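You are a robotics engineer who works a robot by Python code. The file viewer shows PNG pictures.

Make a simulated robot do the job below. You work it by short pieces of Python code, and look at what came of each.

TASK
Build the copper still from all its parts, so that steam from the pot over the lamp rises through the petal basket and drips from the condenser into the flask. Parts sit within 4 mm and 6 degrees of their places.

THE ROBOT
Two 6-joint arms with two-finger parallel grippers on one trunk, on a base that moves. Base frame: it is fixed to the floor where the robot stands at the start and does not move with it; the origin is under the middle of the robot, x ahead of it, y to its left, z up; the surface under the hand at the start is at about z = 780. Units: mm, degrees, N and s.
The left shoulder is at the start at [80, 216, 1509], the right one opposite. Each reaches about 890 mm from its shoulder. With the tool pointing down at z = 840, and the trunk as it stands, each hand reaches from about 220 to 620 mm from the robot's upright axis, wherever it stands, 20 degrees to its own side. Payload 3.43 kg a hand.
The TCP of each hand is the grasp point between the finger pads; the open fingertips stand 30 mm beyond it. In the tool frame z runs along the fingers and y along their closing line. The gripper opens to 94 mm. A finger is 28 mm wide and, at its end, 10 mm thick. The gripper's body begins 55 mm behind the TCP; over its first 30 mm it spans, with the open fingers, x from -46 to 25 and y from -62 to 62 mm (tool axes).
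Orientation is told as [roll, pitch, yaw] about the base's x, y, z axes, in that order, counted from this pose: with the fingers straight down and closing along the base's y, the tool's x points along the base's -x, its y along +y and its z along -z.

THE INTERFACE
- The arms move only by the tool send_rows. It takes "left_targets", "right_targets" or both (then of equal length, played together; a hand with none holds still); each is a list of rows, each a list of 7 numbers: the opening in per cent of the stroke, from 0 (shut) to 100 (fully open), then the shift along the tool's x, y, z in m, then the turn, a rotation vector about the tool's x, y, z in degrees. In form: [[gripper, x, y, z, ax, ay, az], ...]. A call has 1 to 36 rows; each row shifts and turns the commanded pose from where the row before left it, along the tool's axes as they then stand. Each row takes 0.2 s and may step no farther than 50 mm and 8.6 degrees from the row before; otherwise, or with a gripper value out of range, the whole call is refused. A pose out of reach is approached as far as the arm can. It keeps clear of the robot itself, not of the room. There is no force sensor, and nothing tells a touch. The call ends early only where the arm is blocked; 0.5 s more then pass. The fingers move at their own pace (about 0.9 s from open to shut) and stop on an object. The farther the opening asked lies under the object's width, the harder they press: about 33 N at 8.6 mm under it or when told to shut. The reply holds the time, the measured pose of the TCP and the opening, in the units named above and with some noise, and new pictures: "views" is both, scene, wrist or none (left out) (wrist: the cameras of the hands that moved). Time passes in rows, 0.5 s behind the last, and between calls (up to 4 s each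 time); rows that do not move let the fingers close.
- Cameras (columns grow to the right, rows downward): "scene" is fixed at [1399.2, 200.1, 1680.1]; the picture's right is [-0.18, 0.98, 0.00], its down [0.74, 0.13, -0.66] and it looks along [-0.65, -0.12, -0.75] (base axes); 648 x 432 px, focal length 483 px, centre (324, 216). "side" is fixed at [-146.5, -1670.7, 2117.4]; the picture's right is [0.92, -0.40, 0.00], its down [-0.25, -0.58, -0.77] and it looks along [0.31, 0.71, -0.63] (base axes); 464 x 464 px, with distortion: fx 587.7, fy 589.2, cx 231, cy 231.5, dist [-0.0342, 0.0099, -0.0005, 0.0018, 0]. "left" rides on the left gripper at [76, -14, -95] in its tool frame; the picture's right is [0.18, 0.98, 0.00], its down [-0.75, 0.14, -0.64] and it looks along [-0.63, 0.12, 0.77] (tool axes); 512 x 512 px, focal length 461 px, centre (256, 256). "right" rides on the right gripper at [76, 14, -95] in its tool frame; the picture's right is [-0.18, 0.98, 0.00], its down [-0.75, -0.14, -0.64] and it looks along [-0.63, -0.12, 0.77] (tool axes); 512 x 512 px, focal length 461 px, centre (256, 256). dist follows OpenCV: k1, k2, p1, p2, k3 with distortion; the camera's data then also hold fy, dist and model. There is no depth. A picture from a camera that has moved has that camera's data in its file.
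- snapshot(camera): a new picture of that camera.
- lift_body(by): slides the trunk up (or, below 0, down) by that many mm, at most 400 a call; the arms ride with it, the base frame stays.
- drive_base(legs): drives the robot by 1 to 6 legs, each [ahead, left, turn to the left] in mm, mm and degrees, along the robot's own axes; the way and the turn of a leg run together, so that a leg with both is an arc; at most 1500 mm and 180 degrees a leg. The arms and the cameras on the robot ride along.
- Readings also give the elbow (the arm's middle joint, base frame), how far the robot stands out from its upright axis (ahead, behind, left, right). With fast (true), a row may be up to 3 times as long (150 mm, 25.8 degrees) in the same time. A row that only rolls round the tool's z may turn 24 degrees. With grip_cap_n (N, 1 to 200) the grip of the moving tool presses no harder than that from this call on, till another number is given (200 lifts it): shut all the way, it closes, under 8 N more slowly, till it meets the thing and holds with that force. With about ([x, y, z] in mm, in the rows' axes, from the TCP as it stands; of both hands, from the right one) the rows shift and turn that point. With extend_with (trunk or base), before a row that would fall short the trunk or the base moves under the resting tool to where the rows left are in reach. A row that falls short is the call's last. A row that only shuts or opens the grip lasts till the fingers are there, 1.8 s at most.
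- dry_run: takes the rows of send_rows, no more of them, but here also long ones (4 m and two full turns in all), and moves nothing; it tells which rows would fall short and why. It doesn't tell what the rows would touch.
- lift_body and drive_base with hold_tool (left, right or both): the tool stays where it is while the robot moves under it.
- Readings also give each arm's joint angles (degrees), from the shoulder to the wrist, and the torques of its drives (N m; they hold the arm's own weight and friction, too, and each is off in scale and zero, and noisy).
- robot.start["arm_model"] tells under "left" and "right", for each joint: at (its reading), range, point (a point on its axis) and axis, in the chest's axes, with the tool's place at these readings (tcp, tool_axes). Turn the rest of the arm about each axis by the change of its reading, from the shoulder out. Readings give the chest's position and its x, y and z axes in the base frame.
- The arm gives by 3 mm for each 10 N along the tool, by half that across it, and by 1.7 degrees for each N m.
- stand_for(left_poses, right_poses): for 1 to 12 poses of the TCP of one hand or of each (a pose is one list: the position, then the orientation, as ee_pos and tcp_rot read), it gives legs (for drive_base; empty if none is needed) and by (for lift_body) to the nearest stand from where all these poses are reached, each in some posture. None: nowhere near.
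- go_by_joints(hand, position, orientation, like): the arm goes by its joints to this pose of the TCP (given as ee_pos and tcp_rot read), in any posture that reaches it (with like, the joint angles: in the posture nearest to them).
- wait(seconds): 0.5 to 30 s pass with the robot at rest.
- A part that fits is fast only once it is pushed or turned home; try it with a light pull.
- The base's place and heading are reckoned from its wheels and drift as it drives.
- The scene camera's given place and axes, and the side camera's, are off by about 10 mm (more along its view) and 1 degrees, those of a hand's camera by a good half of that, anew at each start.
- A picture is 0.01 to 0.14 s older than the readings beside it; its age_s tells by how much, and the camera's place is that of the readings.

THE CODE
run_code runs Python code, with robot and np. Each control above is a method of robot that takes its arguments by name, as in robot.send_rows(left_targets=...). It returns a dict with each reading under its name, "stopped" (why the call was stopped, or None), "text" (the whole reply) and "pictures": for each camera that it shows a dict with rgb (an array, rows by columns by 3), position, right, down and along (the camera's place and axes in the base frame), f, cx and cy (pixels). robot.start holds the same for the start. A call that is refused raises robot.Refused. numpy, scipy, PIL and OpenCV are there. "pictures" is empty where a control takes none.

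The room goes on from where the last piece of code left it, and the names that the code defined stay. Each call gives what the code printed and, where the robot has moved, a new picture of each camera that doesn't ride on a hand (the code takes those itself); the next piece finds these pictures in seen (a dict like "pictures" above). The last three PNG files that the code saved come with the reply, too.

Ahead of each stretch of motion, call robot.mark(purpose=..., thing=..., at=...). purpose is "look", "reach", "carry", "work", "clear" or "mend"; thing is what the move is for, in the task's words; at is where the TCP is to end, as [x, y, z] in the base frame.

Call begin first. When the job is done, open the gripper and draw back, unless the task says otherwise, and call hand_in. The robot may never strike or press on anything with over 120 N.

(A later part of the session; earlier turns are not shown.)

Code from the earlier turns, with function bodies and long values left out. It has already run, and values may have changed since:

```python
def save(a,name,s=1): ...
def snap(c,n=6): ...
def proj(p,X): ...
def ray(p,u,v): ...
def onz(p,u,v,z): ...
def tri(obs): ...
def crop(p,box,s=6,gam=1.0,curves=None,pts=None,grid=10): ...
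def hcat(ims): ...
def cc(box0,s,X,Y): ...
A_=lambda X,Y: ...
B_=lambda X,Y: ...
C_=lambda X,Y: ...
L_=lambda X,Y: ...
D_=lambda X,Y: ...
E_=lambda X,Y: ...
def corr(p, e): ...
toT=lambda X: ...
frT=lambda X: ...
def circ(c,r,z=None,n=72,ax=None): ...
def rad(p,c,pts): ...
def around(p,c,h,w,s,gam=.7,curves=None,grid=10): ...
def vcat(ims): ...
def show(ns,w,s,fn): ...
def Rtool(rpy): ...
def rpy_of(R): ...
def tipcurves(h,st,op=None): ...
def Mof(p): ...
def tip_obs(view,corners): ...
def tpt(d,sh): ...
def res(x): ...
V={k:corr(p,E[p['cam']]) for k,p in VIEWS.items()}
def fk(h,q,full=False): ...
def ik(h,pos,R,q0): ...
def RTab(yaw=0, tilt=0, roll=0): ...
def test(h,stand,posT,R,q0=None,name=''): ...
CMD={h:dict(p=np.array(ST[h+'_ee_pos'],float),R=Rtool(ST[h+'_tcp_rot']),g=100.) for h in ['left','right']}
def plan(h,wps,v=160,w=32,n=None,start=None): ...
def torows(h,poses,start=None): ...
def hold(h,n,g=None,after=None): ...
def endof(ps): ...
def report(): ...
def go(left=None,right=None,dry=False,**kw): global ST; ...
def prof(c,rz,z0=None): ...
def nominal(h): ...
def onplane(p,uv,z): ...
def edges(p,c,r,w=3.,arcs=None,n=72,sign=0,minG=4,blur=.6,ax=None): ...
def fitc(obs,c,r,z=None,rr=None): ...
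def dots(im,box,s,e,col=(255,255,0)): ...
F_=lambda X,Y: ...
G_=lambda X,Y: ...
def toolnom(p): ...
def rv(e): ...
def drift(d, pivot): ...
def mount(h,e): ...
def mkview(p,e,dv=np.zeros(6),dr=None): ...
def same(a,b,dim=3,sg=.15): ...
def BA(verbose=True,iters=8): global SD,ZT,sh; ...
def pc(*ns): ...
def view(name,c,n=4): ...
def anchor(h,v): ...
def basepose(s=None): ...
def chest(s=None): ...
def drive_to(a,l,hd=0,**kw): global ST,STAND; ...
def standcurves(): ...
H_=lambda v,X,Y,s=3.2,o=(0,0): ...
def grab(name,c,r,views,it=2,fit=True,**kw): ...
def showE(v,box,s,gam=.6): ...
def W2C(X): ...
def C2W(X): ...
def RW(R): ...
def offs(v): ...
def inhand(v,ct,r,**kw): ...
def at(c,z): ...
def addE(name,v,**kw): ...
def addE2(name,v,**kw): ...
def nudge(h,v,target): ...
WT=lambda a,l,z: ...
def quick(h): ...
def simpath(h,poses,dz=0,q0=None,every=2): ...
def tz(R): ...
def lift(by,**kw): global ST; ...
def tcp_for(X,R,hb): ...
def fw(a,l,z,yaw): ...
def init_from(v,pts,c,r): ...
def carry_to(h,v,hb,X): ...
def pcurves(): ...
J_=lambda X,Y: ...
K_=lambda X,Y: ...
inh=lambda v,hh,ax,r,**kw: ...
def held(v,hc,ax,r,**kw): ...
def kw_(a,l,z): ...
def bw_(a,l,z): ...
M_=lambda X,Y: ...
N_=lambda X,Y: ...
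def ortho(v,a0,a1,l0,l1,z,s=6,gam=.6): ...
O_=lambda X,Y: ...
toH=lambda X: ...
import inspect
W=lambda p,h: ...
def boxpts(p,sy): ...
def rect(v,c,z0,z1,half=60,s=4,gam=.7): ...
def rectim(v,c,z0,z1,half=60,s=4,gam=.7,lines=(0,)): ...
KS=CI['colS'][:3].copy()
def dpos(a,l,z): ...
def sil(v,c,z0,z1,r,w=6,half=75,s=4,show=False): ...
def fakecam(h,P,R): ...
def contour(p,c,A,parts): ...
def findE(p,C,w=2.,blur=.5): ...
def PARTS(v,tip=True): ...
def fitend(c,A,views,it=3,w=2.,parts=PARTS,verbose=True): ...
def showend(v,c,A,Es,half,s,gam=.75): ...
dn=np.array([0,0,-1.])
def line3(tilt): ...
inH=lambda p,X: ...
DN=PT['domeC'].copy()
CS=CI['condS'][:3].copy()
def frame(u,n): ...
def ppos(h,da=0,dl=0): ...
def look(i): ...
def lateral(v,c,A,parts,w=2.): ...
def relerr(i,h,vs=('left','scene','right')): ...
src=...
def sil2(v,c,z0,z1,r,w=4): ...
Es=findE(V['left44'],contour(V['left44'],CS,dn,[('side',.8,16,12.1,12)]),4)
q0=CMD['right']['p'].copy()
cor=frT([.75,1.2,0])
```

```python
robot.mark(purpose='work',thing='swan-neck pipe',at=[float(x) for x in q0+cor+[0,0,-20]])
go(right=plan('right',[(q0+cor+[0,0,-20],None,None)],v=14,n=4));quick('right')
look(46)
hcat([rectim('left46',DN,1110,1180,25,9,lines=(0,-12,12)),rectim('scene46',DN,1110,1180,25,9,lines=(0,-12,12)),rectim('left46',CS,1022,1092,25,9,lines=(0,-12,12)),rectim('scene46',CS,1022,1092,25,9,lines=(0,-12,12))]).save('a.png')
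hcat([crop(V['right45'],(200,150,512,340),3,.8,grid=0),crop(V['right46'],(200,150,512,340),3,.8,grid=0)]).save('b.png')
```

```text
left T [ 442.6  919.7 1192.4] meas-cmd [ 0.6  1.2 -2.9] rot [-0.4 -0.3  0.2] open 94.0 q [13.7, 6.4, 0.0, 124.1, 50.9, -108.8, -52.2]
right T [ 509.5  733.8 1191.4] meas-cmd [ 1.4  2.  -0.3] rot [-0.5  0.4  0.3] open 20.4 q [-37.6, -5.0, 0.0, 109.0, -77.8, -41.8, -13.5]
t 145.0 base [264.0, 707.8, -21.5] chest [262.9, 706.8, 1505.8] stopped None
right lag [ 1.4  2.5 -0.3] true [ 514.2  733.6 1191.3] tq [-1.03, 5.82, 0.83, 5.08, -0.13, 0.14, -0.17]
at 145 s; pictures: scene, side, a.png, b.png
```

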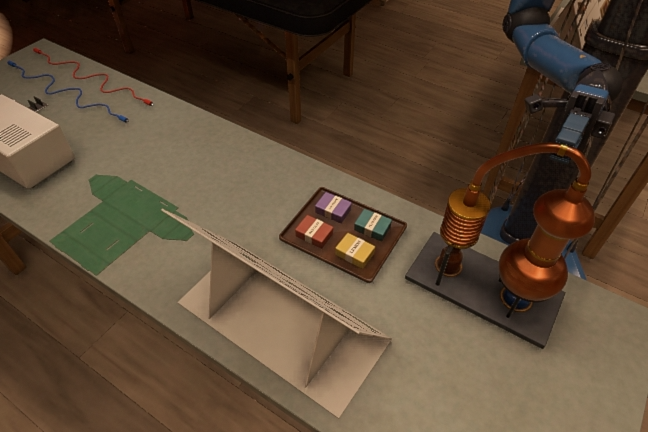

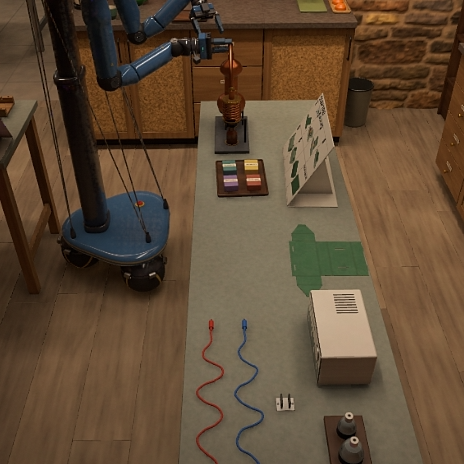

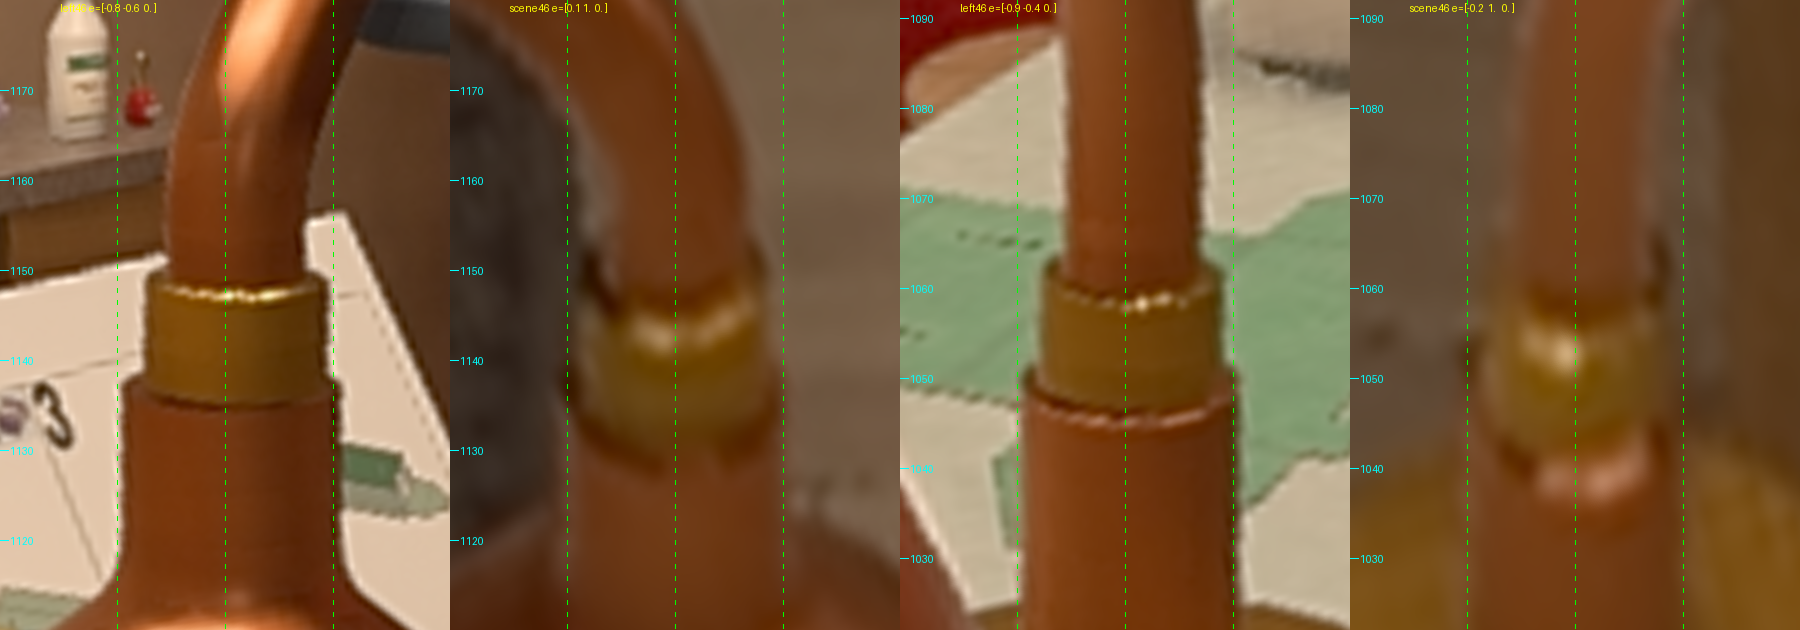

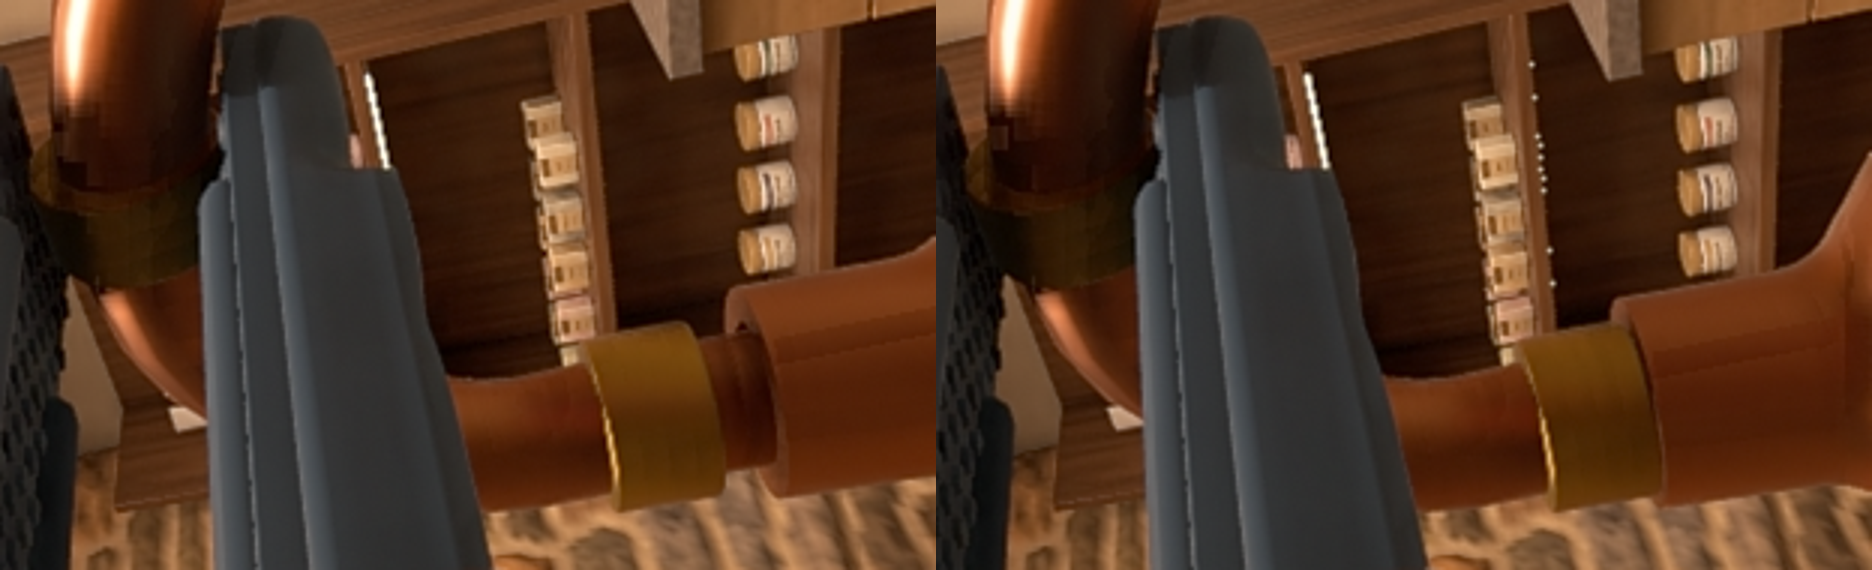

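```python
R0=CMD['right']['R'];p1=CMD['right']['p']+[0,0,2.5];Pe=p1-tz(R0)*115+frT([0,-45,15])
a1=[(p1,R0,CMD['right']['g']),(p1,R0,45.)];a1+=hold('right',1,45.,a1)
a2=plan('right',[(p1-tz(R0)*35,None,50),(Pe,None,100)],v=130,start=endof(a1))
for x in a2:print(toT(x[0]),round(x[2]))
simpath('right',a2,every=3)
d=robot.dry_run(right_targets=torows('right',a1+a2));print(d['text'])
if 'every row' in d['text']:
    robot.mark(purpose='clear',thing='swan-neck pipe',at=[float(x) for x in Pe])
    go(right=a1+a2)
    look(47)
    hcat([rectim('left47',DN,1110,1180,25,9,lines=(0,-12,12)),rectim('scene47',DN,1110,1180,25,9,lines=(0,-12,12)),rectim('left47',CS,1022,1092,25,9,lines=(0,-12,12)),rectim('scene47',CS,1022,1092,25,9,lines=(0,-12,12))]).save('a.png')
    hcat([crop(V['left47'],(0,0,512,512),1.7,.8,grid=0),crop(V['right47'],(0,0,512,512),1.7,.8,grid=0)]).save('b.png')
    hcat([crop(V['scene47'],(395,120,625,355),4,.75,grid=0),crop(V['side47'],(190,30,275,165),7,.75,grid=0)]).save('c.png')
```

```text
[ 502.4  732.3 1193.8] 46
[ 485.8  733.1 1192.8] 48
[ 459.8  732.  1192.9] 58
[ 434.9  723.4 1194.9] 73
[ 411.1  707.8 1199. ] 88
[ 397.6  695.8 1202.5] 97
[ 393.2  691.4 1203.8] 100
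0 [ 502.4  732.3 1193.8] [-38.2  -5.8   0.  110.  -78.3 -42.7 -12.8] err 0.0 dq 1 elb [  52.7  539.5 1141.7] wr [ 297.8  740.5 1184. ]
3 [ 434.9  723.4 1194.9] [-46.1 -14.6   0.  118.3 -82.  -50.2 -10.2] err 0.0 dq 4 elb [  14.8  498.6 1146. ] wr [ 230.2  731.6 1185.2]
6 [ 393.2  691.4 1203.8] [-48.5 -23.    0.  126.1 -83.2 -52.4  -9.2] err 0.0 dq 1 elb [ -17.   457.4 1157.9] wr [ 188.6  699.6 1194. ]
every row is in reach
left T [ 443.6  920.4 1192.8] meas-cmd [ 1.6  1.9 -2.5] rot [-0.4 -0.3  0.1] open 94.0 q [13.7, 6.4, 0.0, 124.2, 50.9, -108.8, -52.1]
right T [ 395.1  693.7 1201.8] meas-cmd [ 1.9  2.3 -2. ] rot [-0.3  0.6  0. ] open 93.9 q [-48.6, -22.8, 0.0, 125.9, -82.4, -52.6, -10.0]
t 148.3 base [264.0, 707.8, -21.5] chest [264.5, 705.9, 1506.1] stopped None
at 148 s; pictures: scene, side, a.png, b.png, c.png
```

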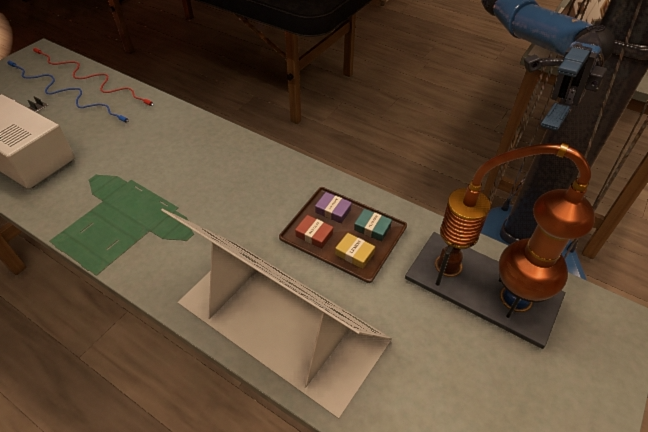

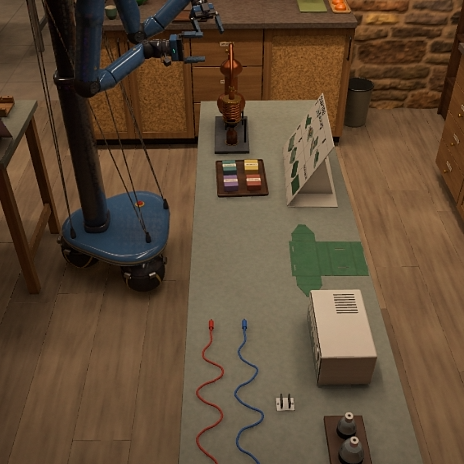

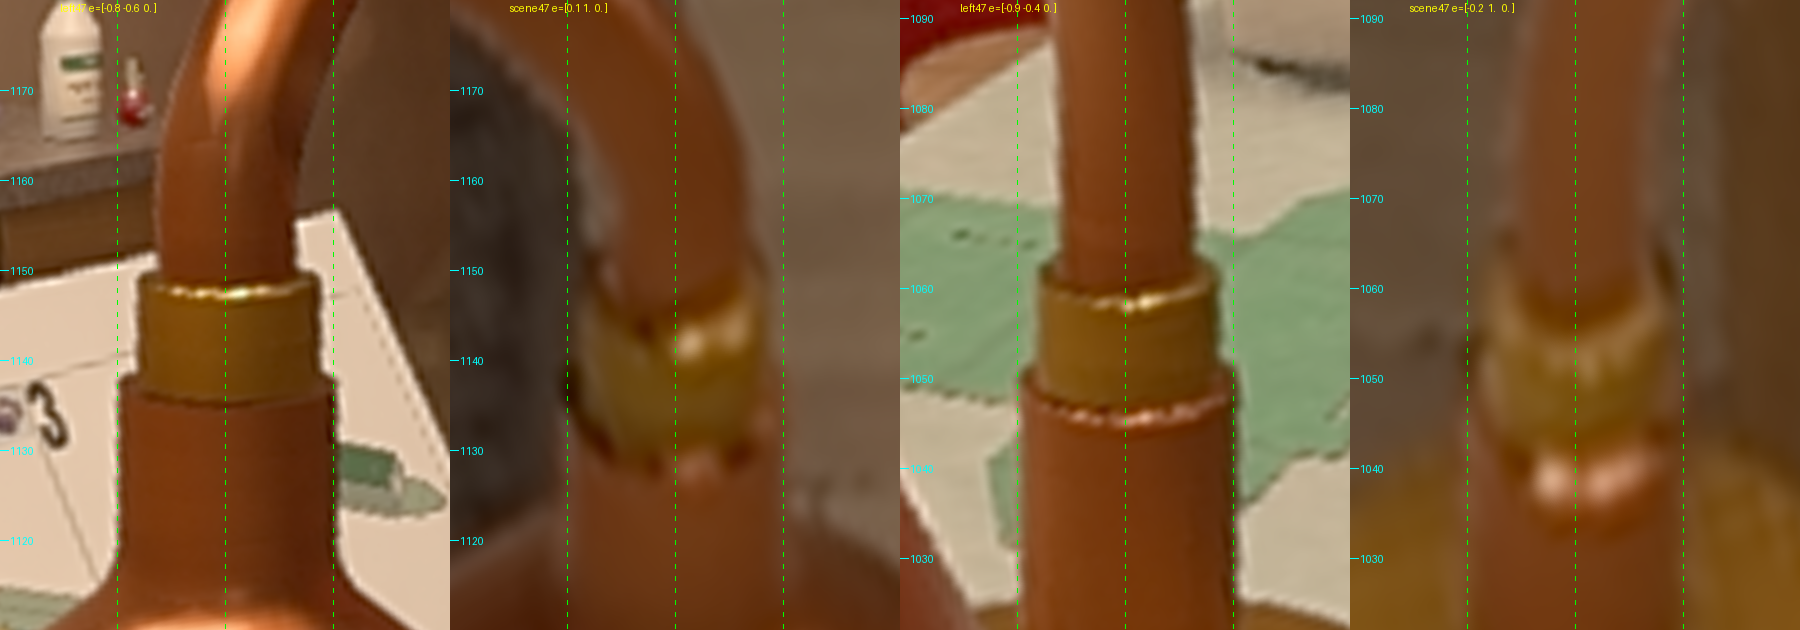

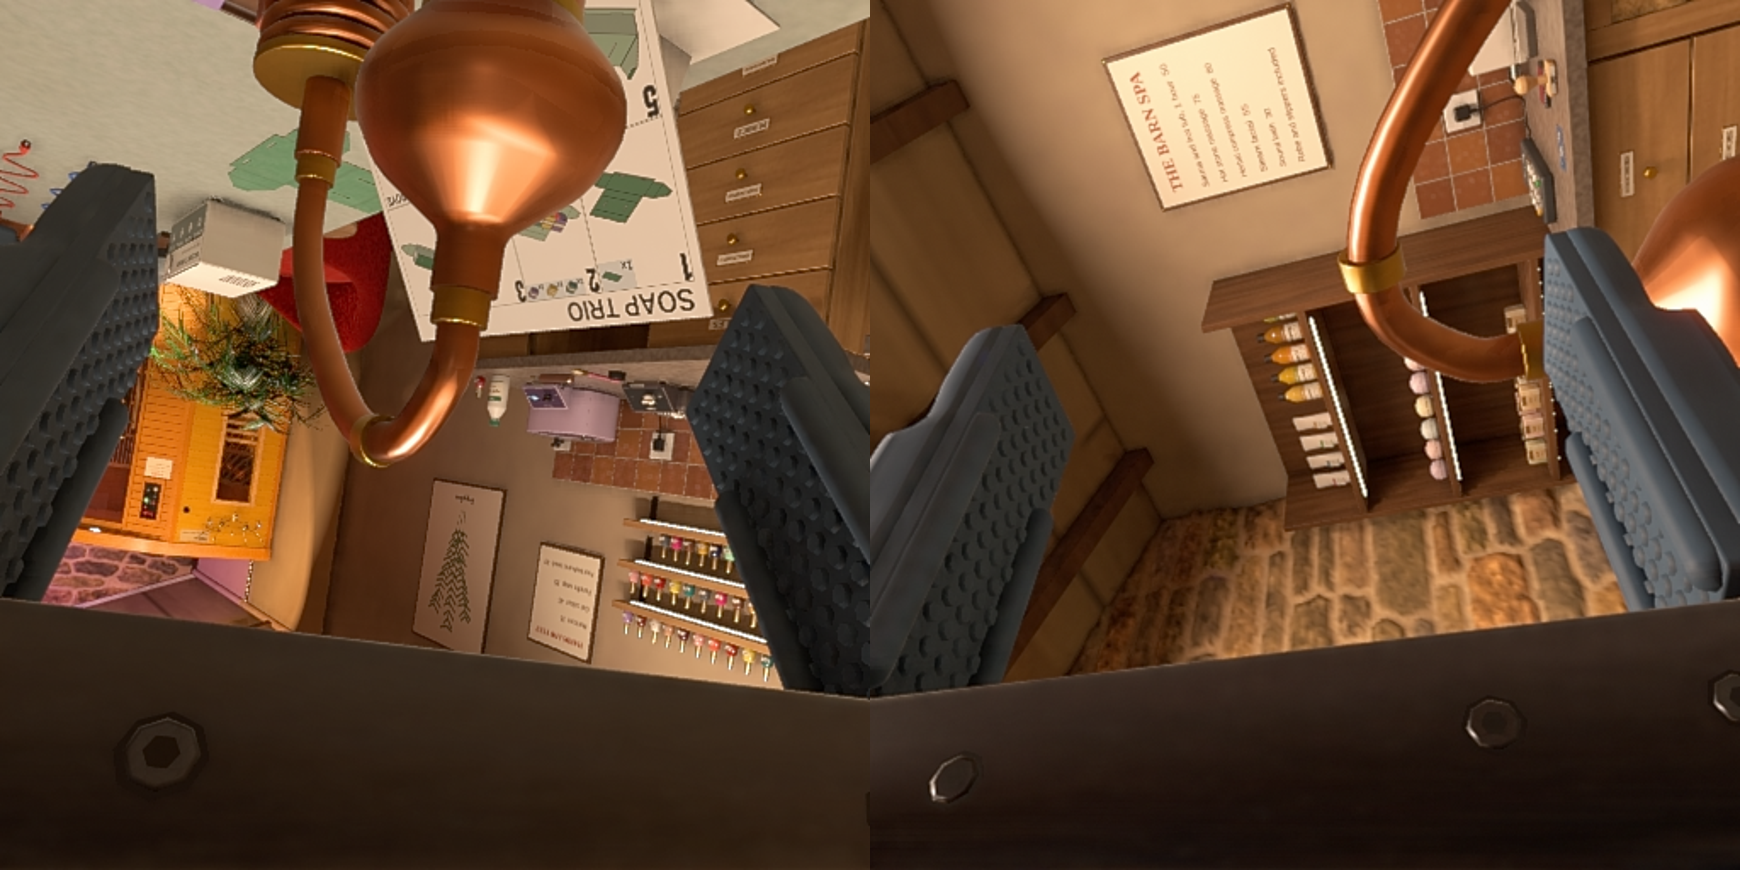

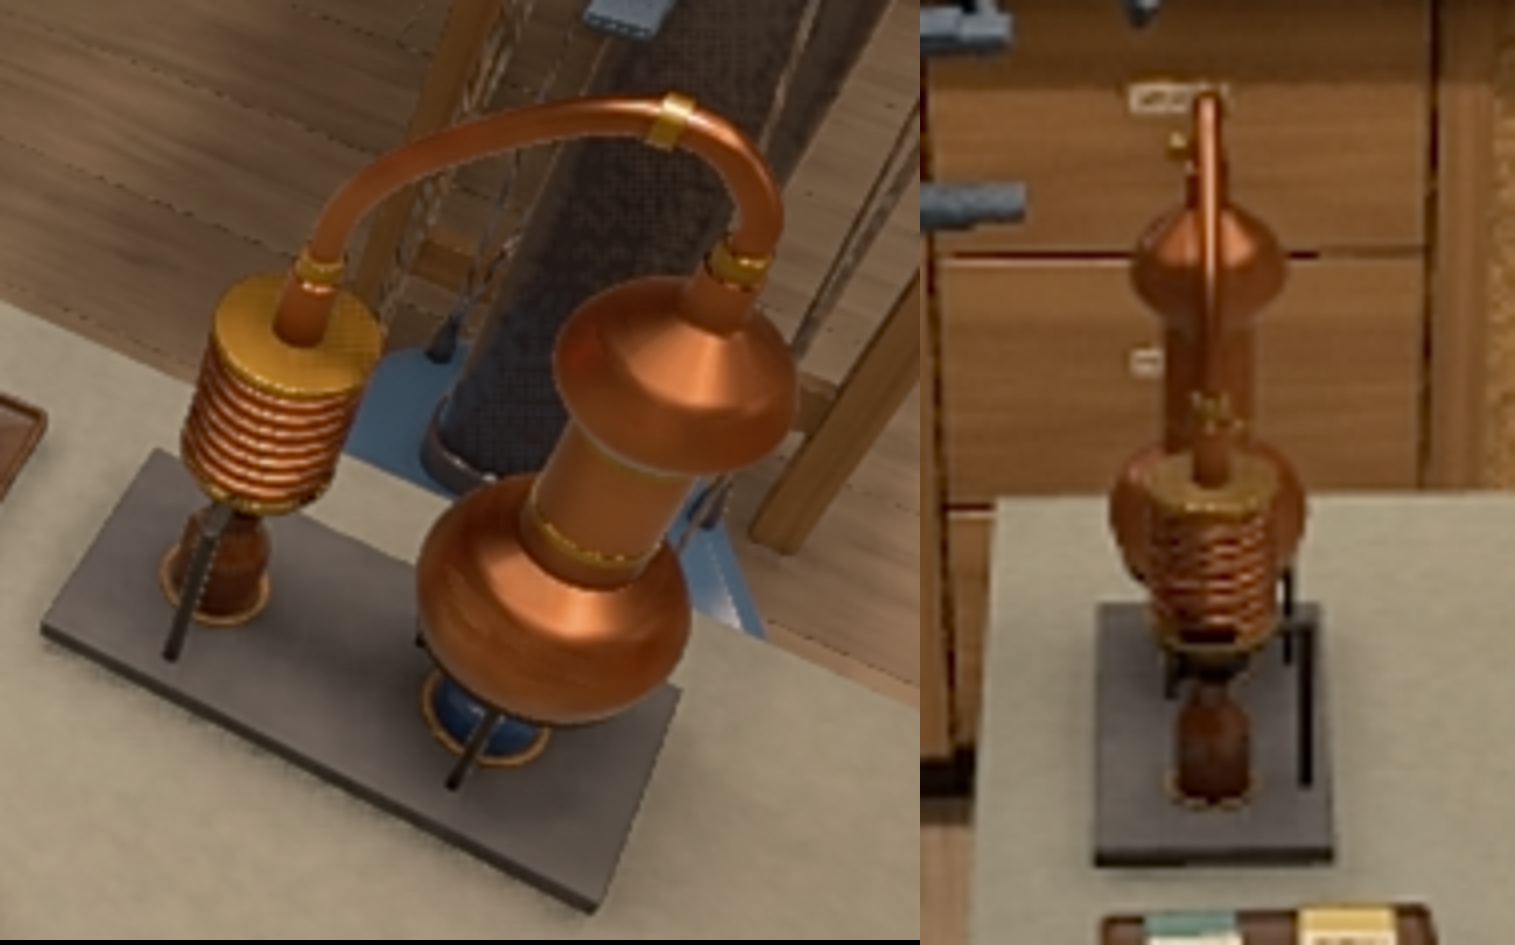

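```python
vcat([hcat([crop(V['scene0'],(0,0,648,432),1.4,.8,grid=0),crop(V['scene47'],(0,0,648,432),1.4,.8,grid=0)]),hcat([crop(V['side0'],(0,0,464,464),1.5,.8,grid=0),crop(V['side47'],(0,0,464,464),1.5,.8,grid=0)])]).save('a.png')
for nm,z0,z1,r,c in [('pot',900,915,63,KS),('column',985,1010,28.5,KS),('dome',1062,1072,47.5,KS)]:
    print(nm,end=' ');
    try: sil('scene47',c,z0,z1,r,6,half=90)
    except Exception as e: print(e)
sil('side47',KS,1062,1072,47.5,6);sil('side47',KS,995,1025,28.5,4)
hcat([rectim('scene47',KS,760,1210,80,2.2,lines=(0,)),rectim('scene47',CS,760,1210,80,2.2,lines=(0,)),rectim('side47',CS,760,1210,80,2.2,lines=(0,))]).save('b.png')
```

```text
pot scene47 900 915 edges -63.4 63.0 mid -0.21 r 63.2 g 110 108
column scene47 985 1010 edges -29.5 29.1 mid -0.24 r 29.3 g 56 41
dome scene47 1062 1072 edges -49.8 48.1 mid -0.83 r 48.9 g 30 56
side47 1062 1072 edges -47.2 48.7 mid 0.79 r 47.9 g 65 43
side47 995 1025 edges -27.0 28.5 mid 0.74 r 27.8 g 91 31
at 148 s; pictures: a.png, b.png
```

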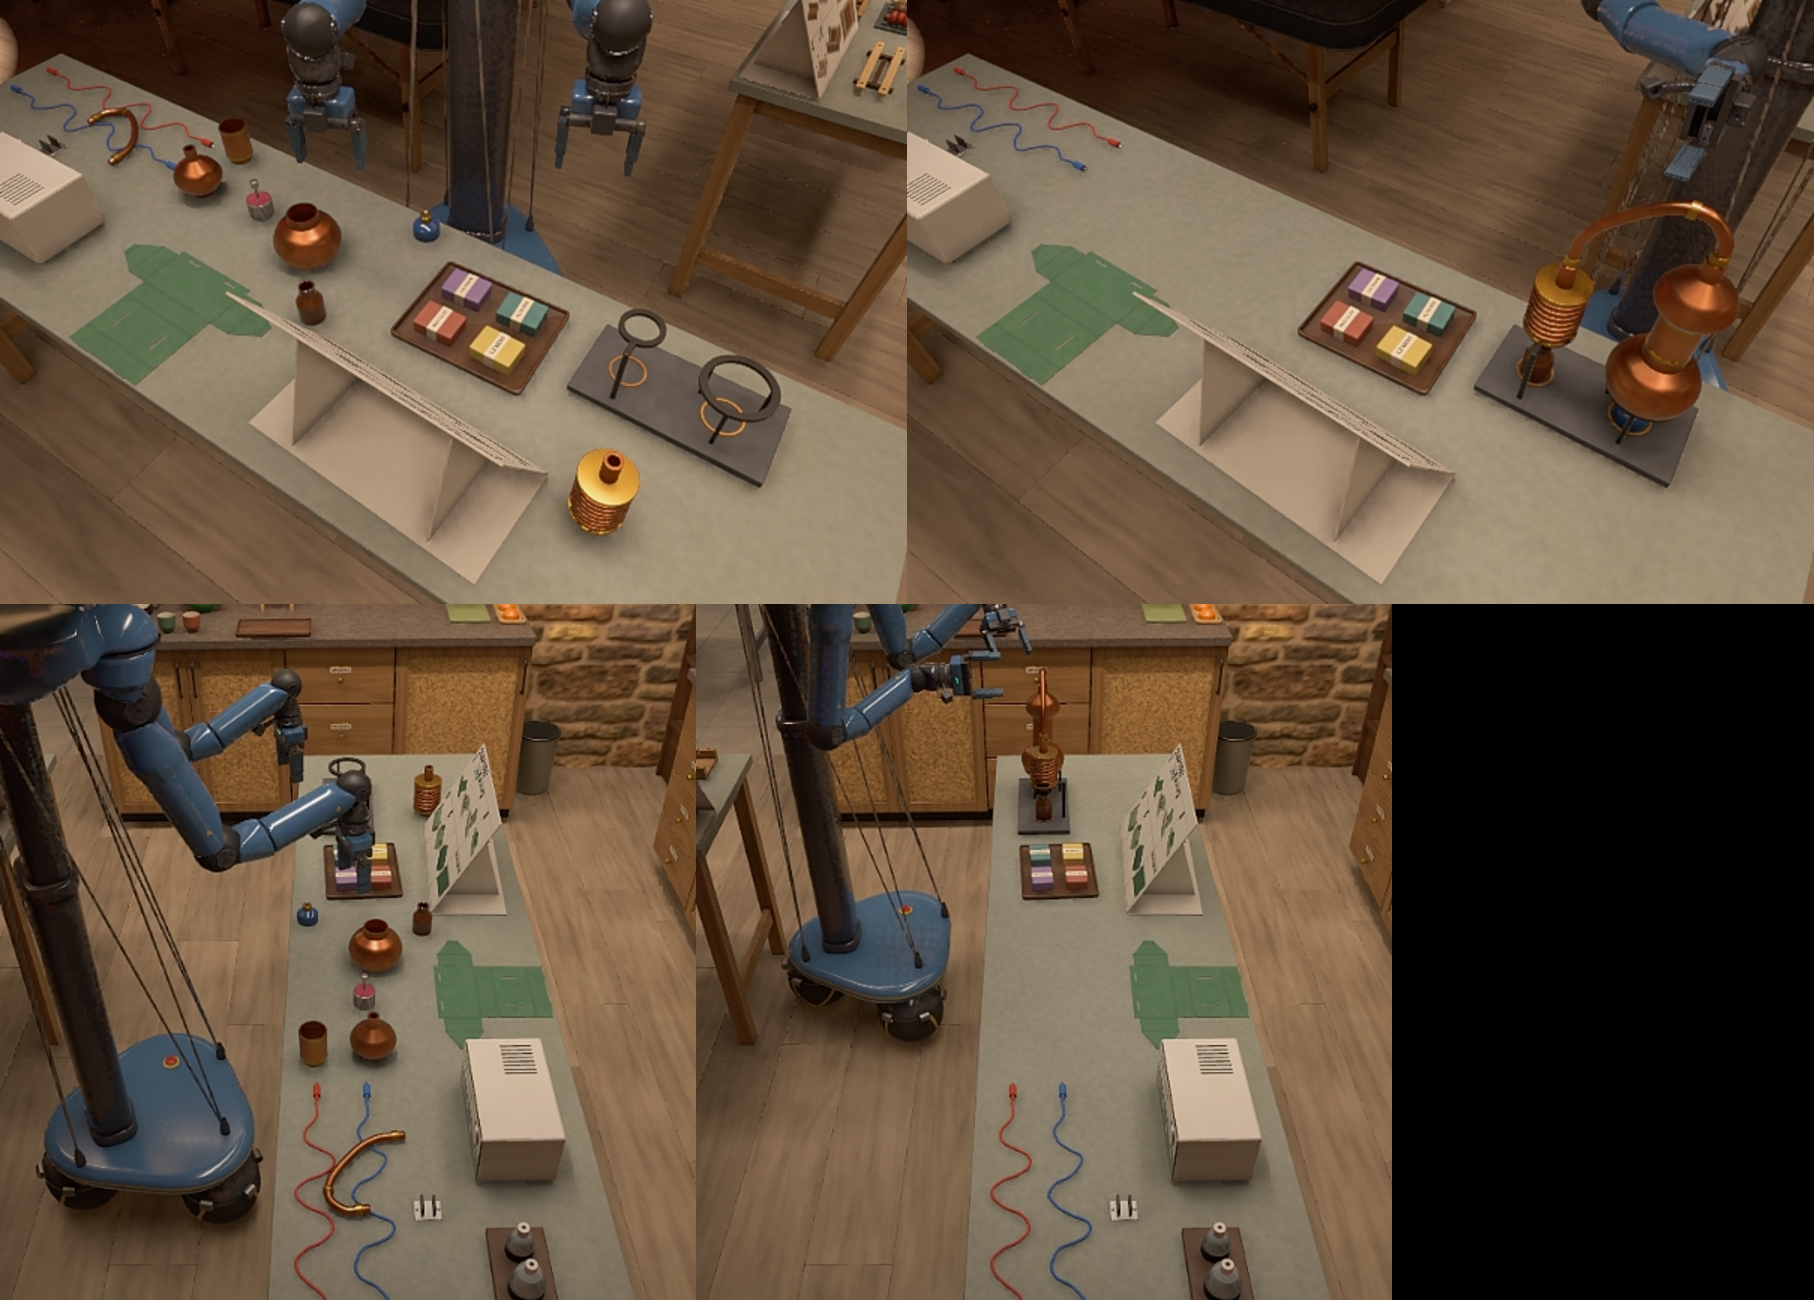

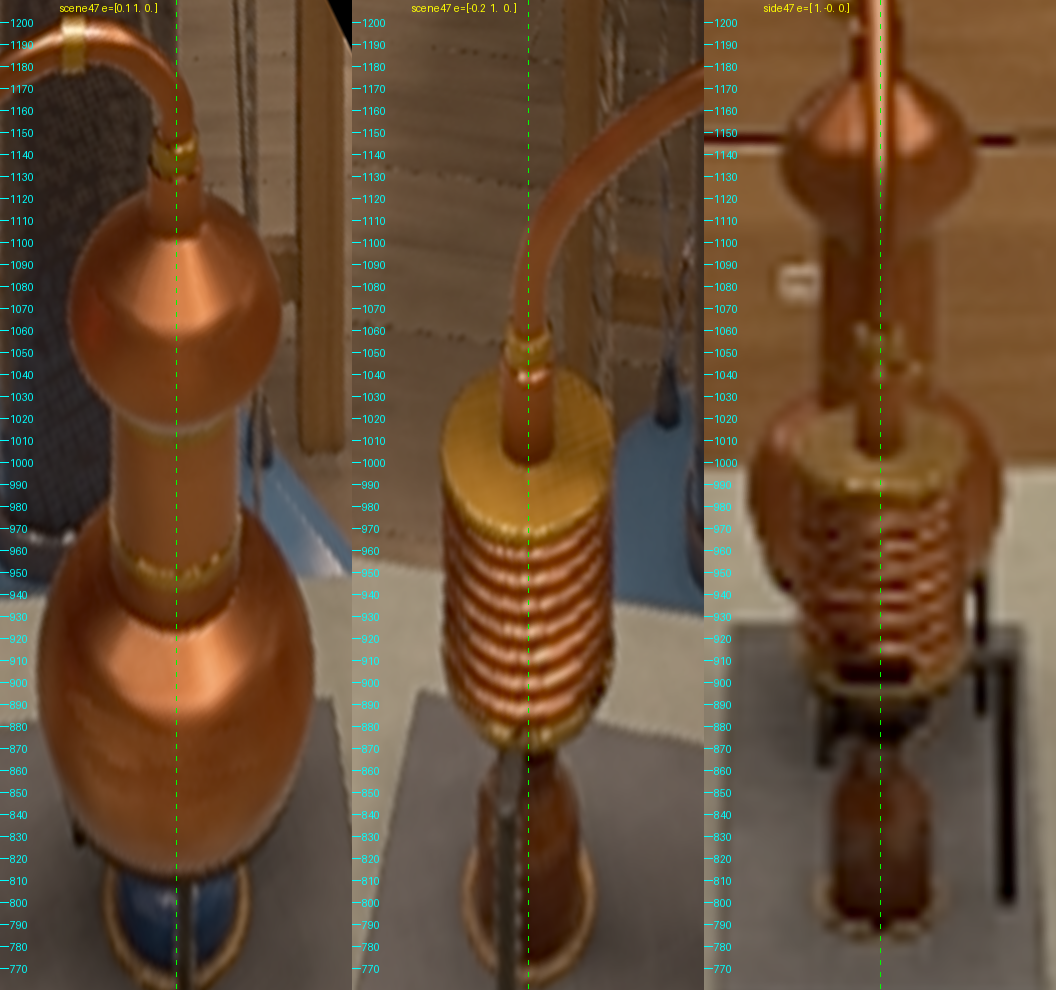

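Request:
hand_in()

```text
Handed in.
```

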